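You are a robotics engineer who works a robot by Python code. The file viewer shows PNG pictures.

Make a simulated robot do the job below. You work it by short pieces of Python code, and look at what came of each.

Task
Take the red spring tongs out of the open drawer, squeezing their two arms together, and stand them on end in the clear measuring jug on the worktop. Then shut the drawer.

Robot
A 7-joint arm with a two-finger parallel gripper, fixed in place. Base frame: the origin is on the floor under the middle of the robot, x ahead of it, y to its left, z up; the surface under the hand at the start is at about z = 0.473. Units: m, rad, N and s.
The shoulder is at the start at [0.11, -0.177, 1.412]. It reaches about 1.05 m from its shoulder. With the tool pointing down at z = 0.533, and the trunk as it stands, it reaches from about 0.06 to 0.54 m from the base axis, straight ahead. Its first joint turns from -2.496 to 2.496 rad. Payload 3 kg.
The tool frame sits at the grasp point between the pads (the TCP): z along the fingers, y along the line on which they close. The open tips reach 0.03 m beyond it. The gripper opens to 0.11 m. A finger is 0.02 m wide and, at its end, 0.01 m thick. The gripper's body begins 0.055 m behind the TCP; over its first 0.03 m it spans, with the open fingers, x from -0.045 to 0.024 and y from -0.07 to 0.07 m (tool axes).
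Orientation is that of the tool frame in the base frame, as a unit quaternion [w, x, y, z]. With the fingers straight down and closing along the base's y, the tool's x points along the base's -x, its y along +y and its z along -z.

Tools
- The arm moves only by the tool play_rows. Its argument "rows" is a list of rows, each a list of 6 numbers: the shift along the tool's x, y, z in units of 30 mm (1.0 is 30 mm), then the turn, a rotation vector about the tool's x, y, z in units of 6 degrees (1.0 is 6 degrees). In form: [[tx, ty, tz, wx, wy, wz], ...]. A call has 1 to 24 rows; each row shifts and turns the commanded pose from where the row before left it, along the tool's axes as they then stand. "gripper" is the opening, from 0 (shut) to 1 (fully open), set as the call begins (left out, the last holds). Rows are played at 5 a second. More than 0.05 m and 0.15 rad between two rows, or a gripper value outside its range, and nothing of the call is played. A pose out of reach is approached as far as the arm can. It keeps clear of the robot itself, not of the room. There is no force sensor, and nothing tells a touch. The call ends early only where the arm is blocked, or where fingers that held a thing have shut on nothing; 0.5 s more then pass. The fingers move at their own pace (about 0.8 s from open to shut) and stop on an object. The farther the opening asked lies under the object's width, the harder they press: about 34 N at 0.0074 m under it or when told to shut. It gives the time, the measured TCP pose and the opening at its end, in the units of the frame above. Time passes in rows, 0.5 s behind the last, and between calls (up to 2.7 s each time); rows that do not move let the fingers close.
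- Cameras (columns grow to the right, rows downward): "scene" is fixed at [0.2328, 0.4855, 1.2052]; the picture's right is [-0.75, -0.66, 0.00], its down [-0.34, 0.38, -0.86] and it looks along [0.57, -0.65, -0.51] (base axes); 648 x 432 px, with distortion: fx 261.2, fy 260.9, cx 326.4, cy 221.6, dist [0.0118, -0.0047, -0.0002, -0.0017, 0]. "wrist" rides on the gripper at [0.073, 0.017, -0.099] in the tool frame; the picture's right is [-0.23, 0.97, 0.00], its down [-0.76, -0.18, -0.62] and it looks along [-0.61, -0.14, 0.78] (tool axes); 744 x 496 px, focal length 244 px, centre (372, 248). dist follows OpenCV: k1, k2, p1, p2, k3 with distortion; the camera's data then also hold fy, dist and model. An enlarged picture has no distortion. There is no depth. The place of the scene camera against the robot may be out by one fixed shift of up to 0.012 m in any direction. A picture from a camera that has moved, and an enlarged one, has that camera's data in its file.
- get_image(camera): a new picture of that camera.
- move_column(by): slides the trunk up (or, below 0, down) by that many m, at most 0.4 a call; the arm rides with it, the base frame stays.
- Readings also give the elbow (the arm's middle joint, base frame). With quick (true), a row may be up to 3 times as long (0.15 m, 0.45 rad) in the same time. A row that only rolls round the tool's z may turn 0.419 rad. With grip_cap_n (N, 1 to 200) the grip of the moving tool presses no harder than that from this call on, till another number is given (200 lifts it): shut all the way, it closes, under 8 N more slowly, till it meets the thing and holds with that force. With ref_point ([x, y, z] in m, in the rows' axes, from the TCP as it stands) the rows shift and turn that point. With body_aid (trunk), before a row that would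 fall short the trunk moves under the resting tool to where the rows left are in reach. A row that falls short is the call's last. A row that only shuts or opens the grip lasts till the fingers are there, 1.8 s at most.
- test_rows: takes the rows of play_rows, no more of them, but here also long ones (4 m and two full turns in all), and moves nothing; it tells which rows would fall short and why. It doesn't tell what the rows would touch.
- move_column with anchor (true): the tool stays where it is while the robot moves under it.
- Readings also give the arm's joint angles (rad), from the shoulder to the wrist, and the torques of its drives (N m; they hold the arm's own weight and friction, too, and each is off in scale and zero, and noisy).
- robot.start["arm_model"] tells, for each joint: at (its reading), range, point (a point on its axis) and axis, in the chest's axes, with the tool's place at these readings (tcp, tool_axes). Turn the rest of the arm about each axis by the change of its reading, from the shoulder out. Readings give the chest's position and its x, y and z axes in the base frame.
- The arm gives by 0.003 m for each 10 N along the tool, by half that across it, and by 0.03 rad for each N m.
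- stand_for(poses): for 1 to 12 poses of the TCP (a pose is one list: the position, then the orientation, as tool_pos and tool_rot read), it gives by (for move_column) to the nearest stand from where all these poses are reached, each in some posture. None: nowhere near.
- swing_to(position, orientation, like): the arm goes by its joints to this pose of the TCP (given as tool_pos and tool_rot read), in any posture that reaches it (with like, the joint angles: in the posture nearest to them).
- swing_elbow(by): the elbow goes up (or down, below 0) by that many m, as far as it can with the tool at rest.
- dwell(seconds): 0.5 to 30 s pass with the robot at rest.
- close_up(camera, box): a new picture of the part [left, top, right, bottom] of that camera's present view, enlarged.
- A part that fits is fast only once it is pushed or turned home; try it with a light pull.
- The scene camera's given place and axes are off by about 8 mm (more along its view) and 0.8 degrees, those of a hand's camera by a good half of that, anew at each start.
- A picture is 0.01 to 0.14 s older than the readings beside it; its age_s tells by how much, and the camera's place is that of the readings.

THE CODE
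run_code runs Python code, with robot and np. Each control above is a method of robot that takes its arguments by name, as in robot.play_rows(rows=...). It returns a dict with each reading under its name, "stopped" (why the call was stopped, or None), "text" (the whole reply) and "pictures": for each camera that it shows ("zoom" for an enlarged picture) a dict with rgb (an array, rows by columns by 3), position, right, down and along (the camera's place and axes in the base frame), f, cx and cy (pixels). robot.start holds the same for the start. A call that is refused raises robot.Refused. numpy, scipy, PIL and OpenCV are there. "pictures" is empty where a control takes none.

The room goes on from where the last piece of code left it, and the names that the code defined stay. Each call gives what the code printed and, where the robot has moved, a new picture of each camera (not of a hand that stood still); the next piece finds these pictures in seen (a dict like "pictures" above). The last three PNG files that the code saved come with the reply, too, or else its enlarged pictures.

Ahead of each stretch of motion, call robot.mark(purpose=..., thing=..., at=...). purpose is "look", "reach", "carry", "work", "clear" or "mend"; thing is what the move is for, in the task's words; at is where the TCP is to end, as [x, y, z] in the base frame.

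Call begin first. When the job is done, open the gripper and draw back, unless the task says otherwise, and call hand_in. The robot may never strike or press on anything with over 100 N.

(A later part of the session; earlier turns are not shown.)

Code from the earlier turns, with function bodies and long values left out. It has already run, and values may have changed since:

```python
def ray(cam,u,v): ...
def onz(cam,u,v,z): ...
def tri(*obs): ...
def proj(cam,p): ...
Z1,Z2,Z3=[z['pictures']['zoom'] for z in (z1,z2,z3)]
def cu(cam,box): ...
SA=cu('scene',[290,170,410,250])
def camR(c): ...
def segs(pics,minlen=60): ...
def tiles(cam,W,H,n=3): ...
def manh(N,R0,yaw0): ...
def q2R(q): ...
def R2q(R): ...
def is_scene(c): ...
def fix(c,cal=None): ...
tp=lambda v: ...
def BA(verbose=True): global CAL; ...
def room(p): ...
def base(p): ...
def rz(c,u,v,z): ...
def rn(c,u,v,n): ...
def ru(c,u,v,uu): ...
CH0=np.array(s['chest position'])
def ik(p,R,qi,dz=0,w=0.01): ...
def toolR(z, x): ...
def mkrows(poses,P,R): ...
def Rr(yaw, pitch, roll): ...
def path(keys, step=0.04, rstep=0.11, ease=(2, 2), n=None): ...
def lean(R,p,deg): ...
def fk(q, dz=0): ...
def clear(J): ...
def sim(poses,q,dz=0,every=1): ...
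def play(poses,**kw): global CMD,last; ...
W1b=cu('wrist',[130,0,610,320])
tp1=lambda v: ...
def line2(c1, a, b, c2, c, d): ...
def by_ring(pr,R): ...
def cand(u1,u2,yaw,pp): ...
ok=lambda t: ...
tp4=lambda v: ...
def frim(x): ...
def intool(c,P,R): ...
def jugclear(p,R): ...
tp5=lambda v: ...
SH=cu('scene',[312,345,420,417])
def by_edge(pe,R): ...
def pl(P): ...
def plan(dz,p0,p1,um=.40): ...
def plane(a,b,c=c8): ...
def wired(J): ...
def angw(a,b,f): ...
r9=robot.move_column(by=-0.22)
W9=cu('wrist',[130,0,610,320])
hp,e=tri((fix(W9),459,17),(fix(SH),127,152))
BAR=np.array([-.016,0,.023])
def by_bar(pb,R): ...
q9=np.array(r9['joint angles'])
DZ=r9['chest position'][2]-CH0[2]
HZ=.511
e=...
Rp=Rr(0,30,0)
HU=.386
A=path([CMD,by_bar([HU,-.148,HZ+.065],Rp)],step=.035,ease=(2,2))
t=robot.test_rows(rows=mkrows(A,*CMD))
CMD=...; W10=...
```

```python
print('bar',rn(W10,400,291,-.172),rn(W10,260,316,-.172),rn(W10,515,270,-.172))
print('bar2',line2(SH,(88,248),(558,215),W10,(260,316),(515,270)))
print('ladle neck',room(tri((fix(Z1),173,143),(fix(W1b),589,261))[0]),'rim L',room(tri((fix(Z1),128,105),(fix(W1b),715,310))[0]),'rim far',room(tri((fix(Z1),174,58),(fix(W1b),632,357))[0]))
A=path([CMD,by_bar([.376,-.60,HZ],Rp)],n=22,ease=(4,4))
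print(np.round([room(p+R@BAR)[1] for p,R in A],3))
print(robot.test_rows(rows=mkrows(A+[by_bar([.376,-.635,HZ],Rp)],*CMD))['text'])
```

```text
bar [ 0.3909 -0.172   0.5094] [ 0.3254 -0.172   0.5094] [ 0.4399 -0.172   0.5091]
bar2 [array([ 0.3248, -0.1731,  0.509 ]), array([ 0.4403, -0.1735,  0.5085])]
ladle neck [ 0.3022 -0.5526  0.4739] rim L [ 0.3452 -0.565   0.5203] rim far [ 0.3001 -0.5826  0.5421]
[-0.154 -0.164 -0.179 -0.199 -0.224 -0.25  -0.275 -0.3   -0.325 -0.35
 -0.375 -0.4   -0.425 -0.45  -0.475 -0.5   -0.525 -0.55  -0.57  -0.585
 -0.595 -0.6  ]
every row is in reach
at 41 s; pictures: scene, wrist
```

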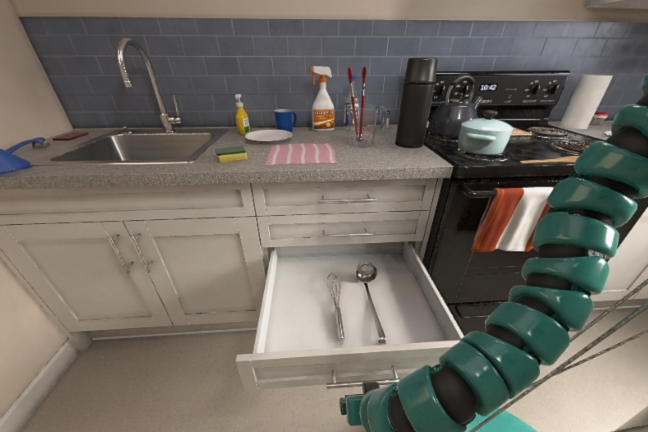

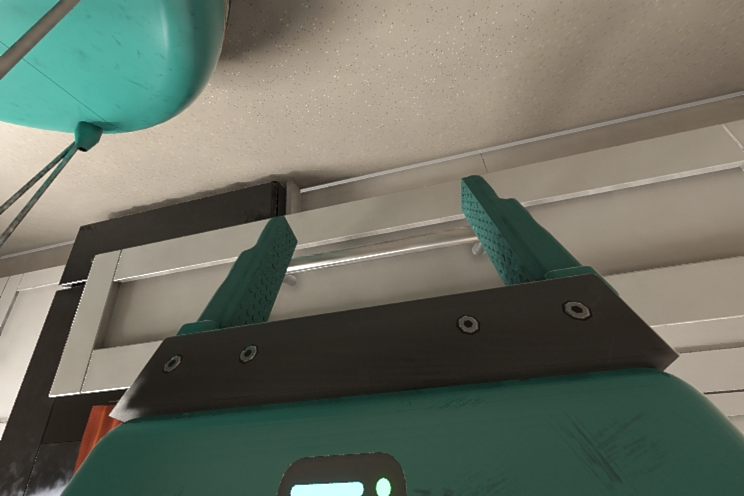

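```python
HZ=.508
A=path([CMD,by_bar([HU,-.166,HZ],Rp),by_bar([HU,-.607,HZ],Rp)],n=22,ease=(4,4))
t=robot.test_rows(rows=mkrows(A+[by_bar([HU,-.635,HZ],Rp)],*CMD));print(t['text'])
if ok(t):
    robot.mark(purpose='work',thing='drawer',at=[float(v) for v in by_bar([HU,-.626,HZ],Rp)[0]])
    r11=play(A)
    P11=np.array(r11['tool_pos']);R11=q2R(r11['tool_rot']);print(room(P11+R11@BAR))
    S11=cu('scene',[240,180,450,320]);S11b=cu('scene',[236,228,326,288]);W11=cu('wrist',[0,220,300,480])
```

```text
every row is in reach
time_s: 45.7
tool_pos: [0.6823, -0.1335, 0.5168]
tool_rot: [0.235, 0.37, 0.894, -0.097]
finger_gap: 0.0992
joint angles: [-0.086, 0.202, -0.11, 0.159, -0.707, -0.349, 1.272]
joint torques: [1.47, 21.14, 4.27, 16.31, -1.61, 0.07, -0.26]
elbow: [0.4039, -0.0897, 0.8154]
joints allow a turn about the tool's z of: [1.745, -5.061]
trunk travel left (down, up): [-0.601, 0.289]
chest position: [0.0017, -0.0007, 1.2101]
chest axes: [[1.0, 0.0, -0.0021], [0.0, 1.0, 0.0009], [0.0021, -0.0009, 1.0]]
stopped None room [ 0.3865 -0.5779  0.5168] err [ 0.0005  0.0037 -0.0031] [ 0.5554 -0.0271 -0.1181]
[ 0.3864 -0.6032  0.5046]
at 46 s; pictures: scene, wrist, 200_zoom.png, 201_zoom.png, 202_zoom.png
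```

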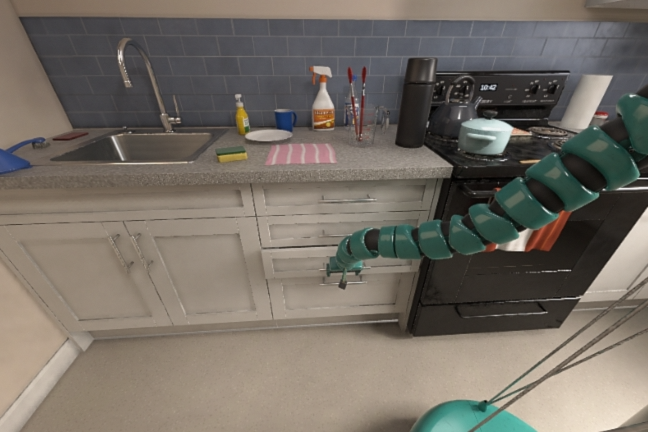

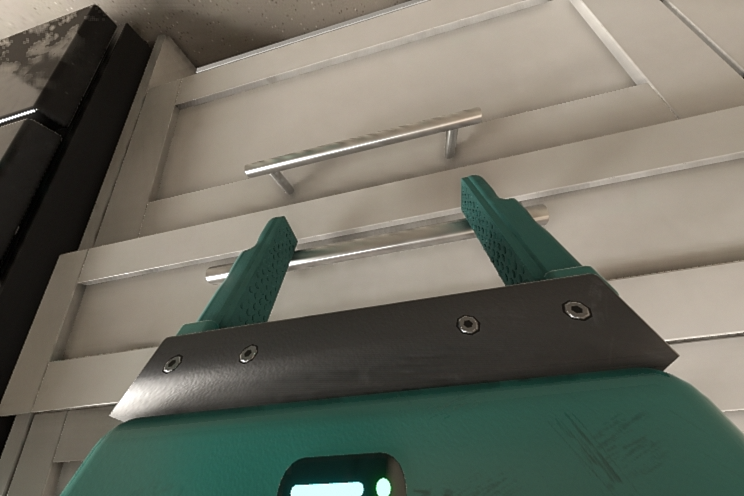

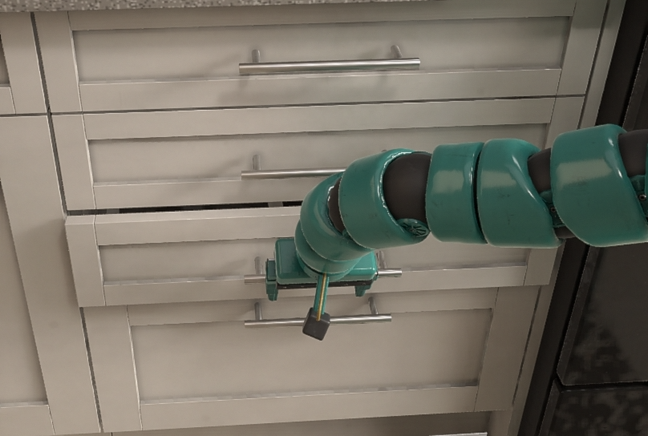

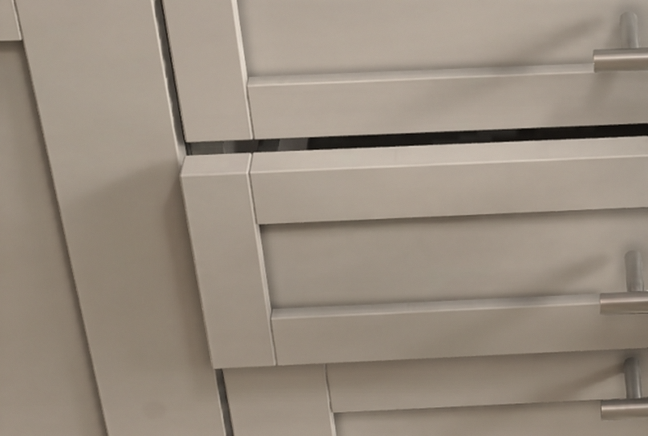

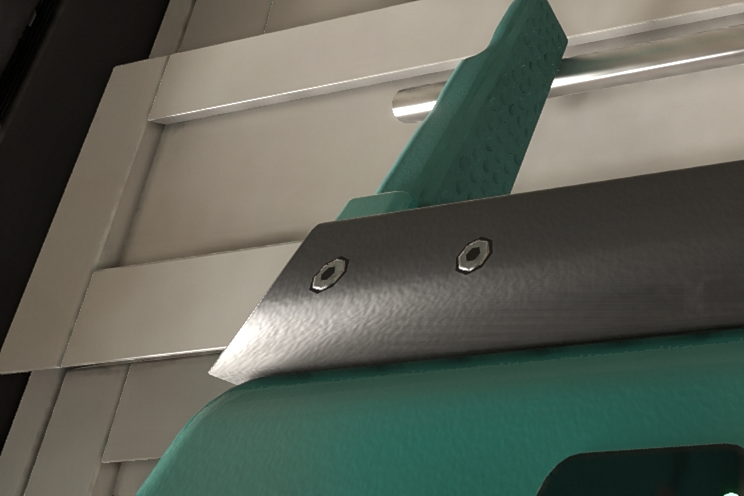

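```python
a=rn(S11b,253,139,-.657);print(a)
for gz in (.002,.003,.004): print(gz,rz(S11b,249,174,a[2]-gz)-a,rz(S11b,252,153,a[2]-gz)-a)
h2=rn(S11b,594,61,-.626);print(h2,rz(S11b,600,304,h2[2]-.143),rn(S11b,601,409,-.626))
print(rn(SA,100,240.5,-.657)-rn(SA,100,245,-.657))
print('h3',room(tri((fix(S11),245,279),(fix(seen['wrist']),547,213))[0]),room(tri((fix(S11),402,273),(fix(seen['wrist']),207,274))[0]))
print('h4',room(tri((fix(S11),245,324),(fix(seen['wrist']),481,115))[0]),room(tri((fix(S11),391,317),(fix(seen['wrist']),246,172))[0]))
```

```text
[ 0.6605 -0.657   0.5857]
0.002 [-0.0008  0.0277 -0.002 ] [-0.0003  0.0097 -0.002 ]
0.003 [-0.0005  0.0264 -0.003 ] [-0.0001  0.0084 -0.003 ]
0.004 [-0.0003  0.0251 -0.004 ] [ 0.0002  0.0071 -0.004 ]
[ 0.4771 -0.626   0.6497] [ 0.4773 -0.6014  0.5067] [ 0.4772 -0.626   0.4034]
[-0.0001 -0.      0.0035]
h3 [ 0.4765 -0.5982  0.5101] [ 0.2763 -0.5983  0.5084]
h4 [ 0.4767 -0.6227  0.408 ] [ 0.2777 -0.6211  0.4092]
at 46 s; pictures: none, as the robot has not moved
```

```python
r12=play(path([CMD,by_bar([HU,-.607-.0275,HZ],Rp)],n=4,ease=(1,2)))
P12=np.array(r12['tool_pos']);R12=q2R(r12['tool_rot']);print(room(P12+R12@BAR))
S12=cu('scene',[240,180,450,320]);S12b=cu('scene',[236,228,326,288]);W12=cu('wrist',[0,120,420,400])
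```

```text
time_s: 46.8
tool_pos: [0.6992, -0.1505, 0.5183]
tool_rot: [0.234, 0.37, 0.894, -0.097]
finger_gap: 0.0993
joint angles: [-0.07, 0.23, -0.093, 0.122, -0.684, -0.326, 1.286]
joint torques: [3.81, 32.93, 10.11, 30.6, -2.64, 2.3, -0.29]
elbow: [0.4299, -0.1002, 0.8258]
joints allow a turn about the tool's z of: [1.745, -4.887]
trunk travel left (down, up): [-0.601, 0.289]
chest position: [0.0025, 0.0005, 1.2104]
chest axes: [[1.0, 0.0004, -0.0016], [-0.0004, 1.0, 0.0006], [0.0016, -0.0006, 1.0]]
stopped None room [ 0.3863 -0.6019  0.5183] err [ 0.0003  0.0072 -0.0016] [ 0.6578  0.0151 -0.1295]
[ 0.3863 -0.6271  0.5061]
at 47 s; pictures: scene, wrist, 205_zoom.png, 206_zoom.png, 207_zoom.png
```

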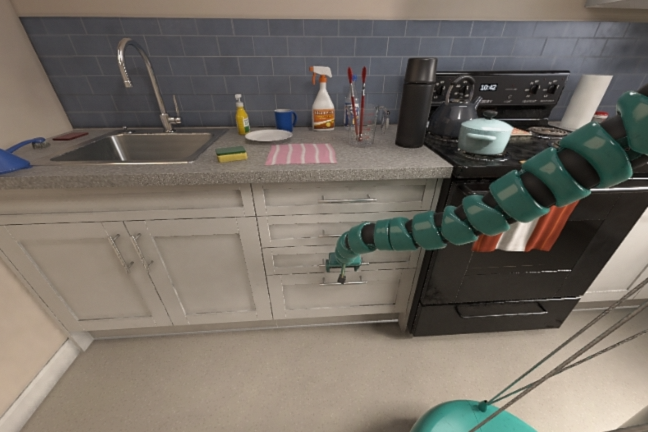

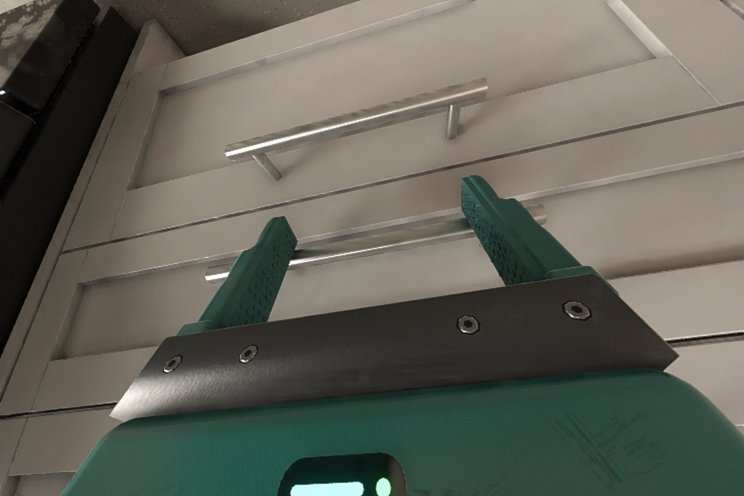

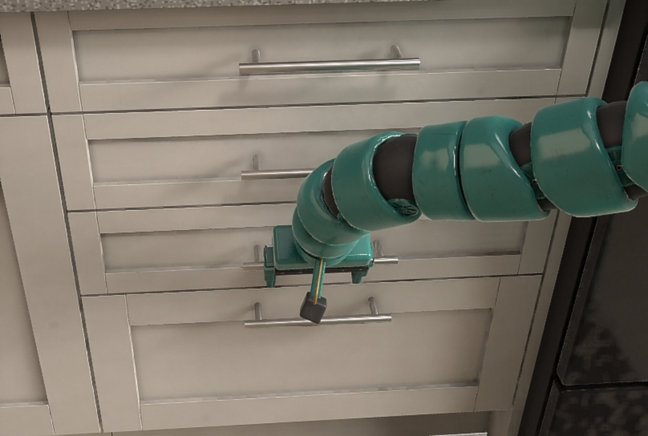

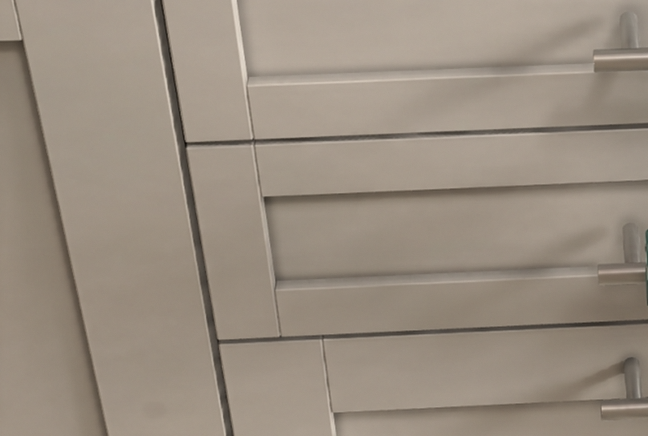

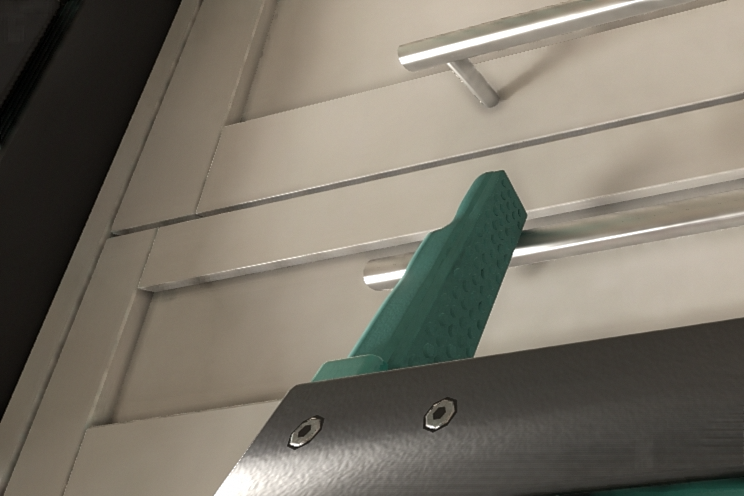

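```python
end=by_bar([HU,-.48,HZ+.06],Rp)
A=path([CMD,end],step=.035,ease=(2,2))
t=robot.test_rows(rows=mkrows(A,*CMD));print(t['text'])
if ok(t):
    robot.mark(purpose='clear',thing='drawer',at=[float(v) for v in end[0]])
    r13=play(A,gripper=1.0)
    F1=cu('scene',[240,180,450,320]);F2=cu('scene',[236,228,326,288]);F3=cu('scene',[310,55,418,151])
```

```text
every row is in reach
time_s: 49.5
tool_pos: [0.5957, -0.0457, 0.5806]
tool_rot: [0.24, 0.369, 0.892, -0.1]
finger_gap: 0.1102
joint angles: [-0.234, 0.099, -0.236, 0.328, -0.932, -0.473, 1.155]
joint torques: [-0.8, 9.02, -1.79, 6.13, -0.53, 0.19, -0.08]
elbow: [0.3012, -0.0178, 0.8094]
joints allow a turn about the tool's z of: [1.745, -4.538]
trunk travel left (down, up): [-0.601, 0.289]
chest position: [0.0013, -0.001, 1.2085]
chest axes: [[1.0, 0.0, -0.0013], [0.0, 1.0, 0.0007], [0.0013, -0.0007, 1.0]]
stopped None room [ 0.3876 -0.4546  0.5806] err [0.0016 0.     0.0007] [-0.1488  0.0735 -0.126 ]
at 50 s; pictures: scene, wrist, 211_zoom.png, 212_zoom.png, 213_zoom.png
```

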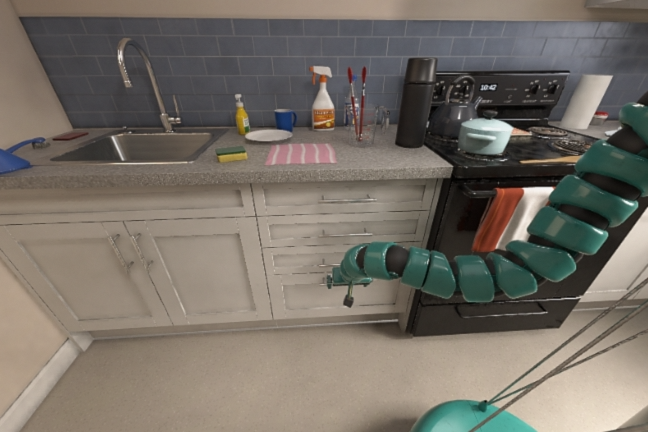

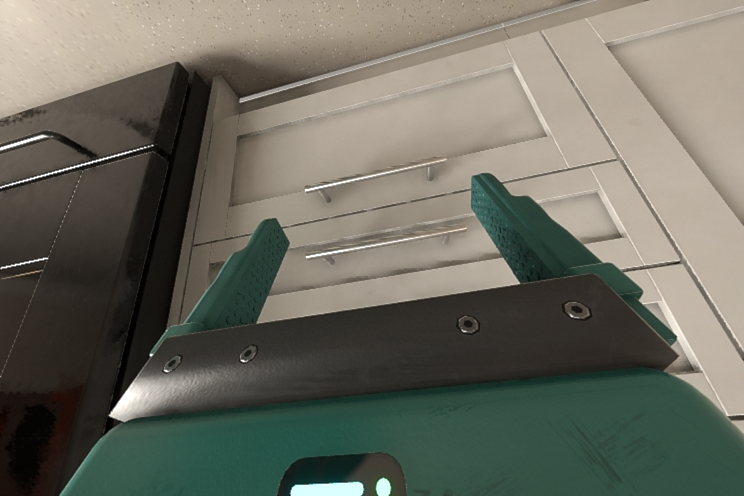

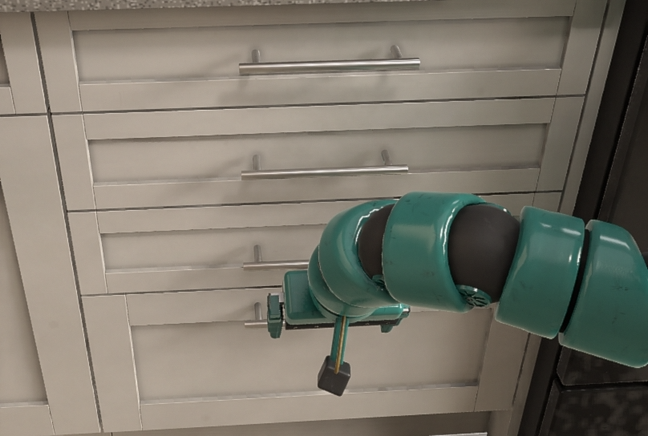

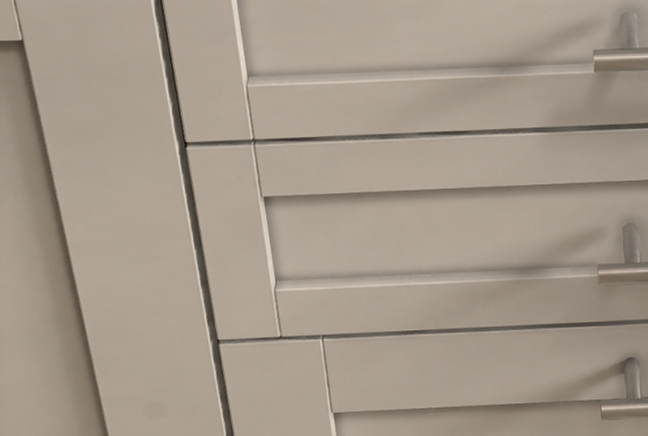

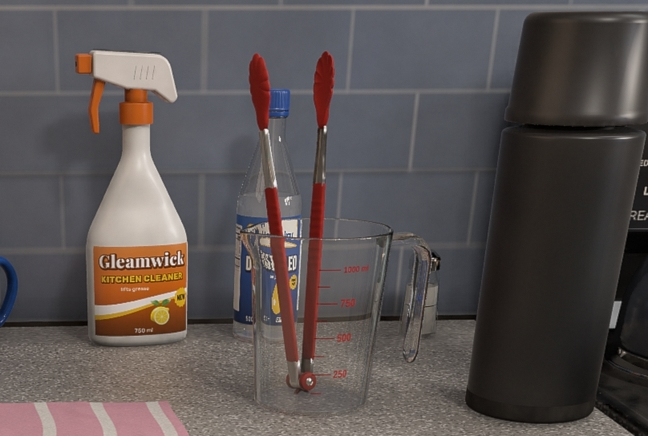

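Request:
hand_in()

```text
Handed in.
```

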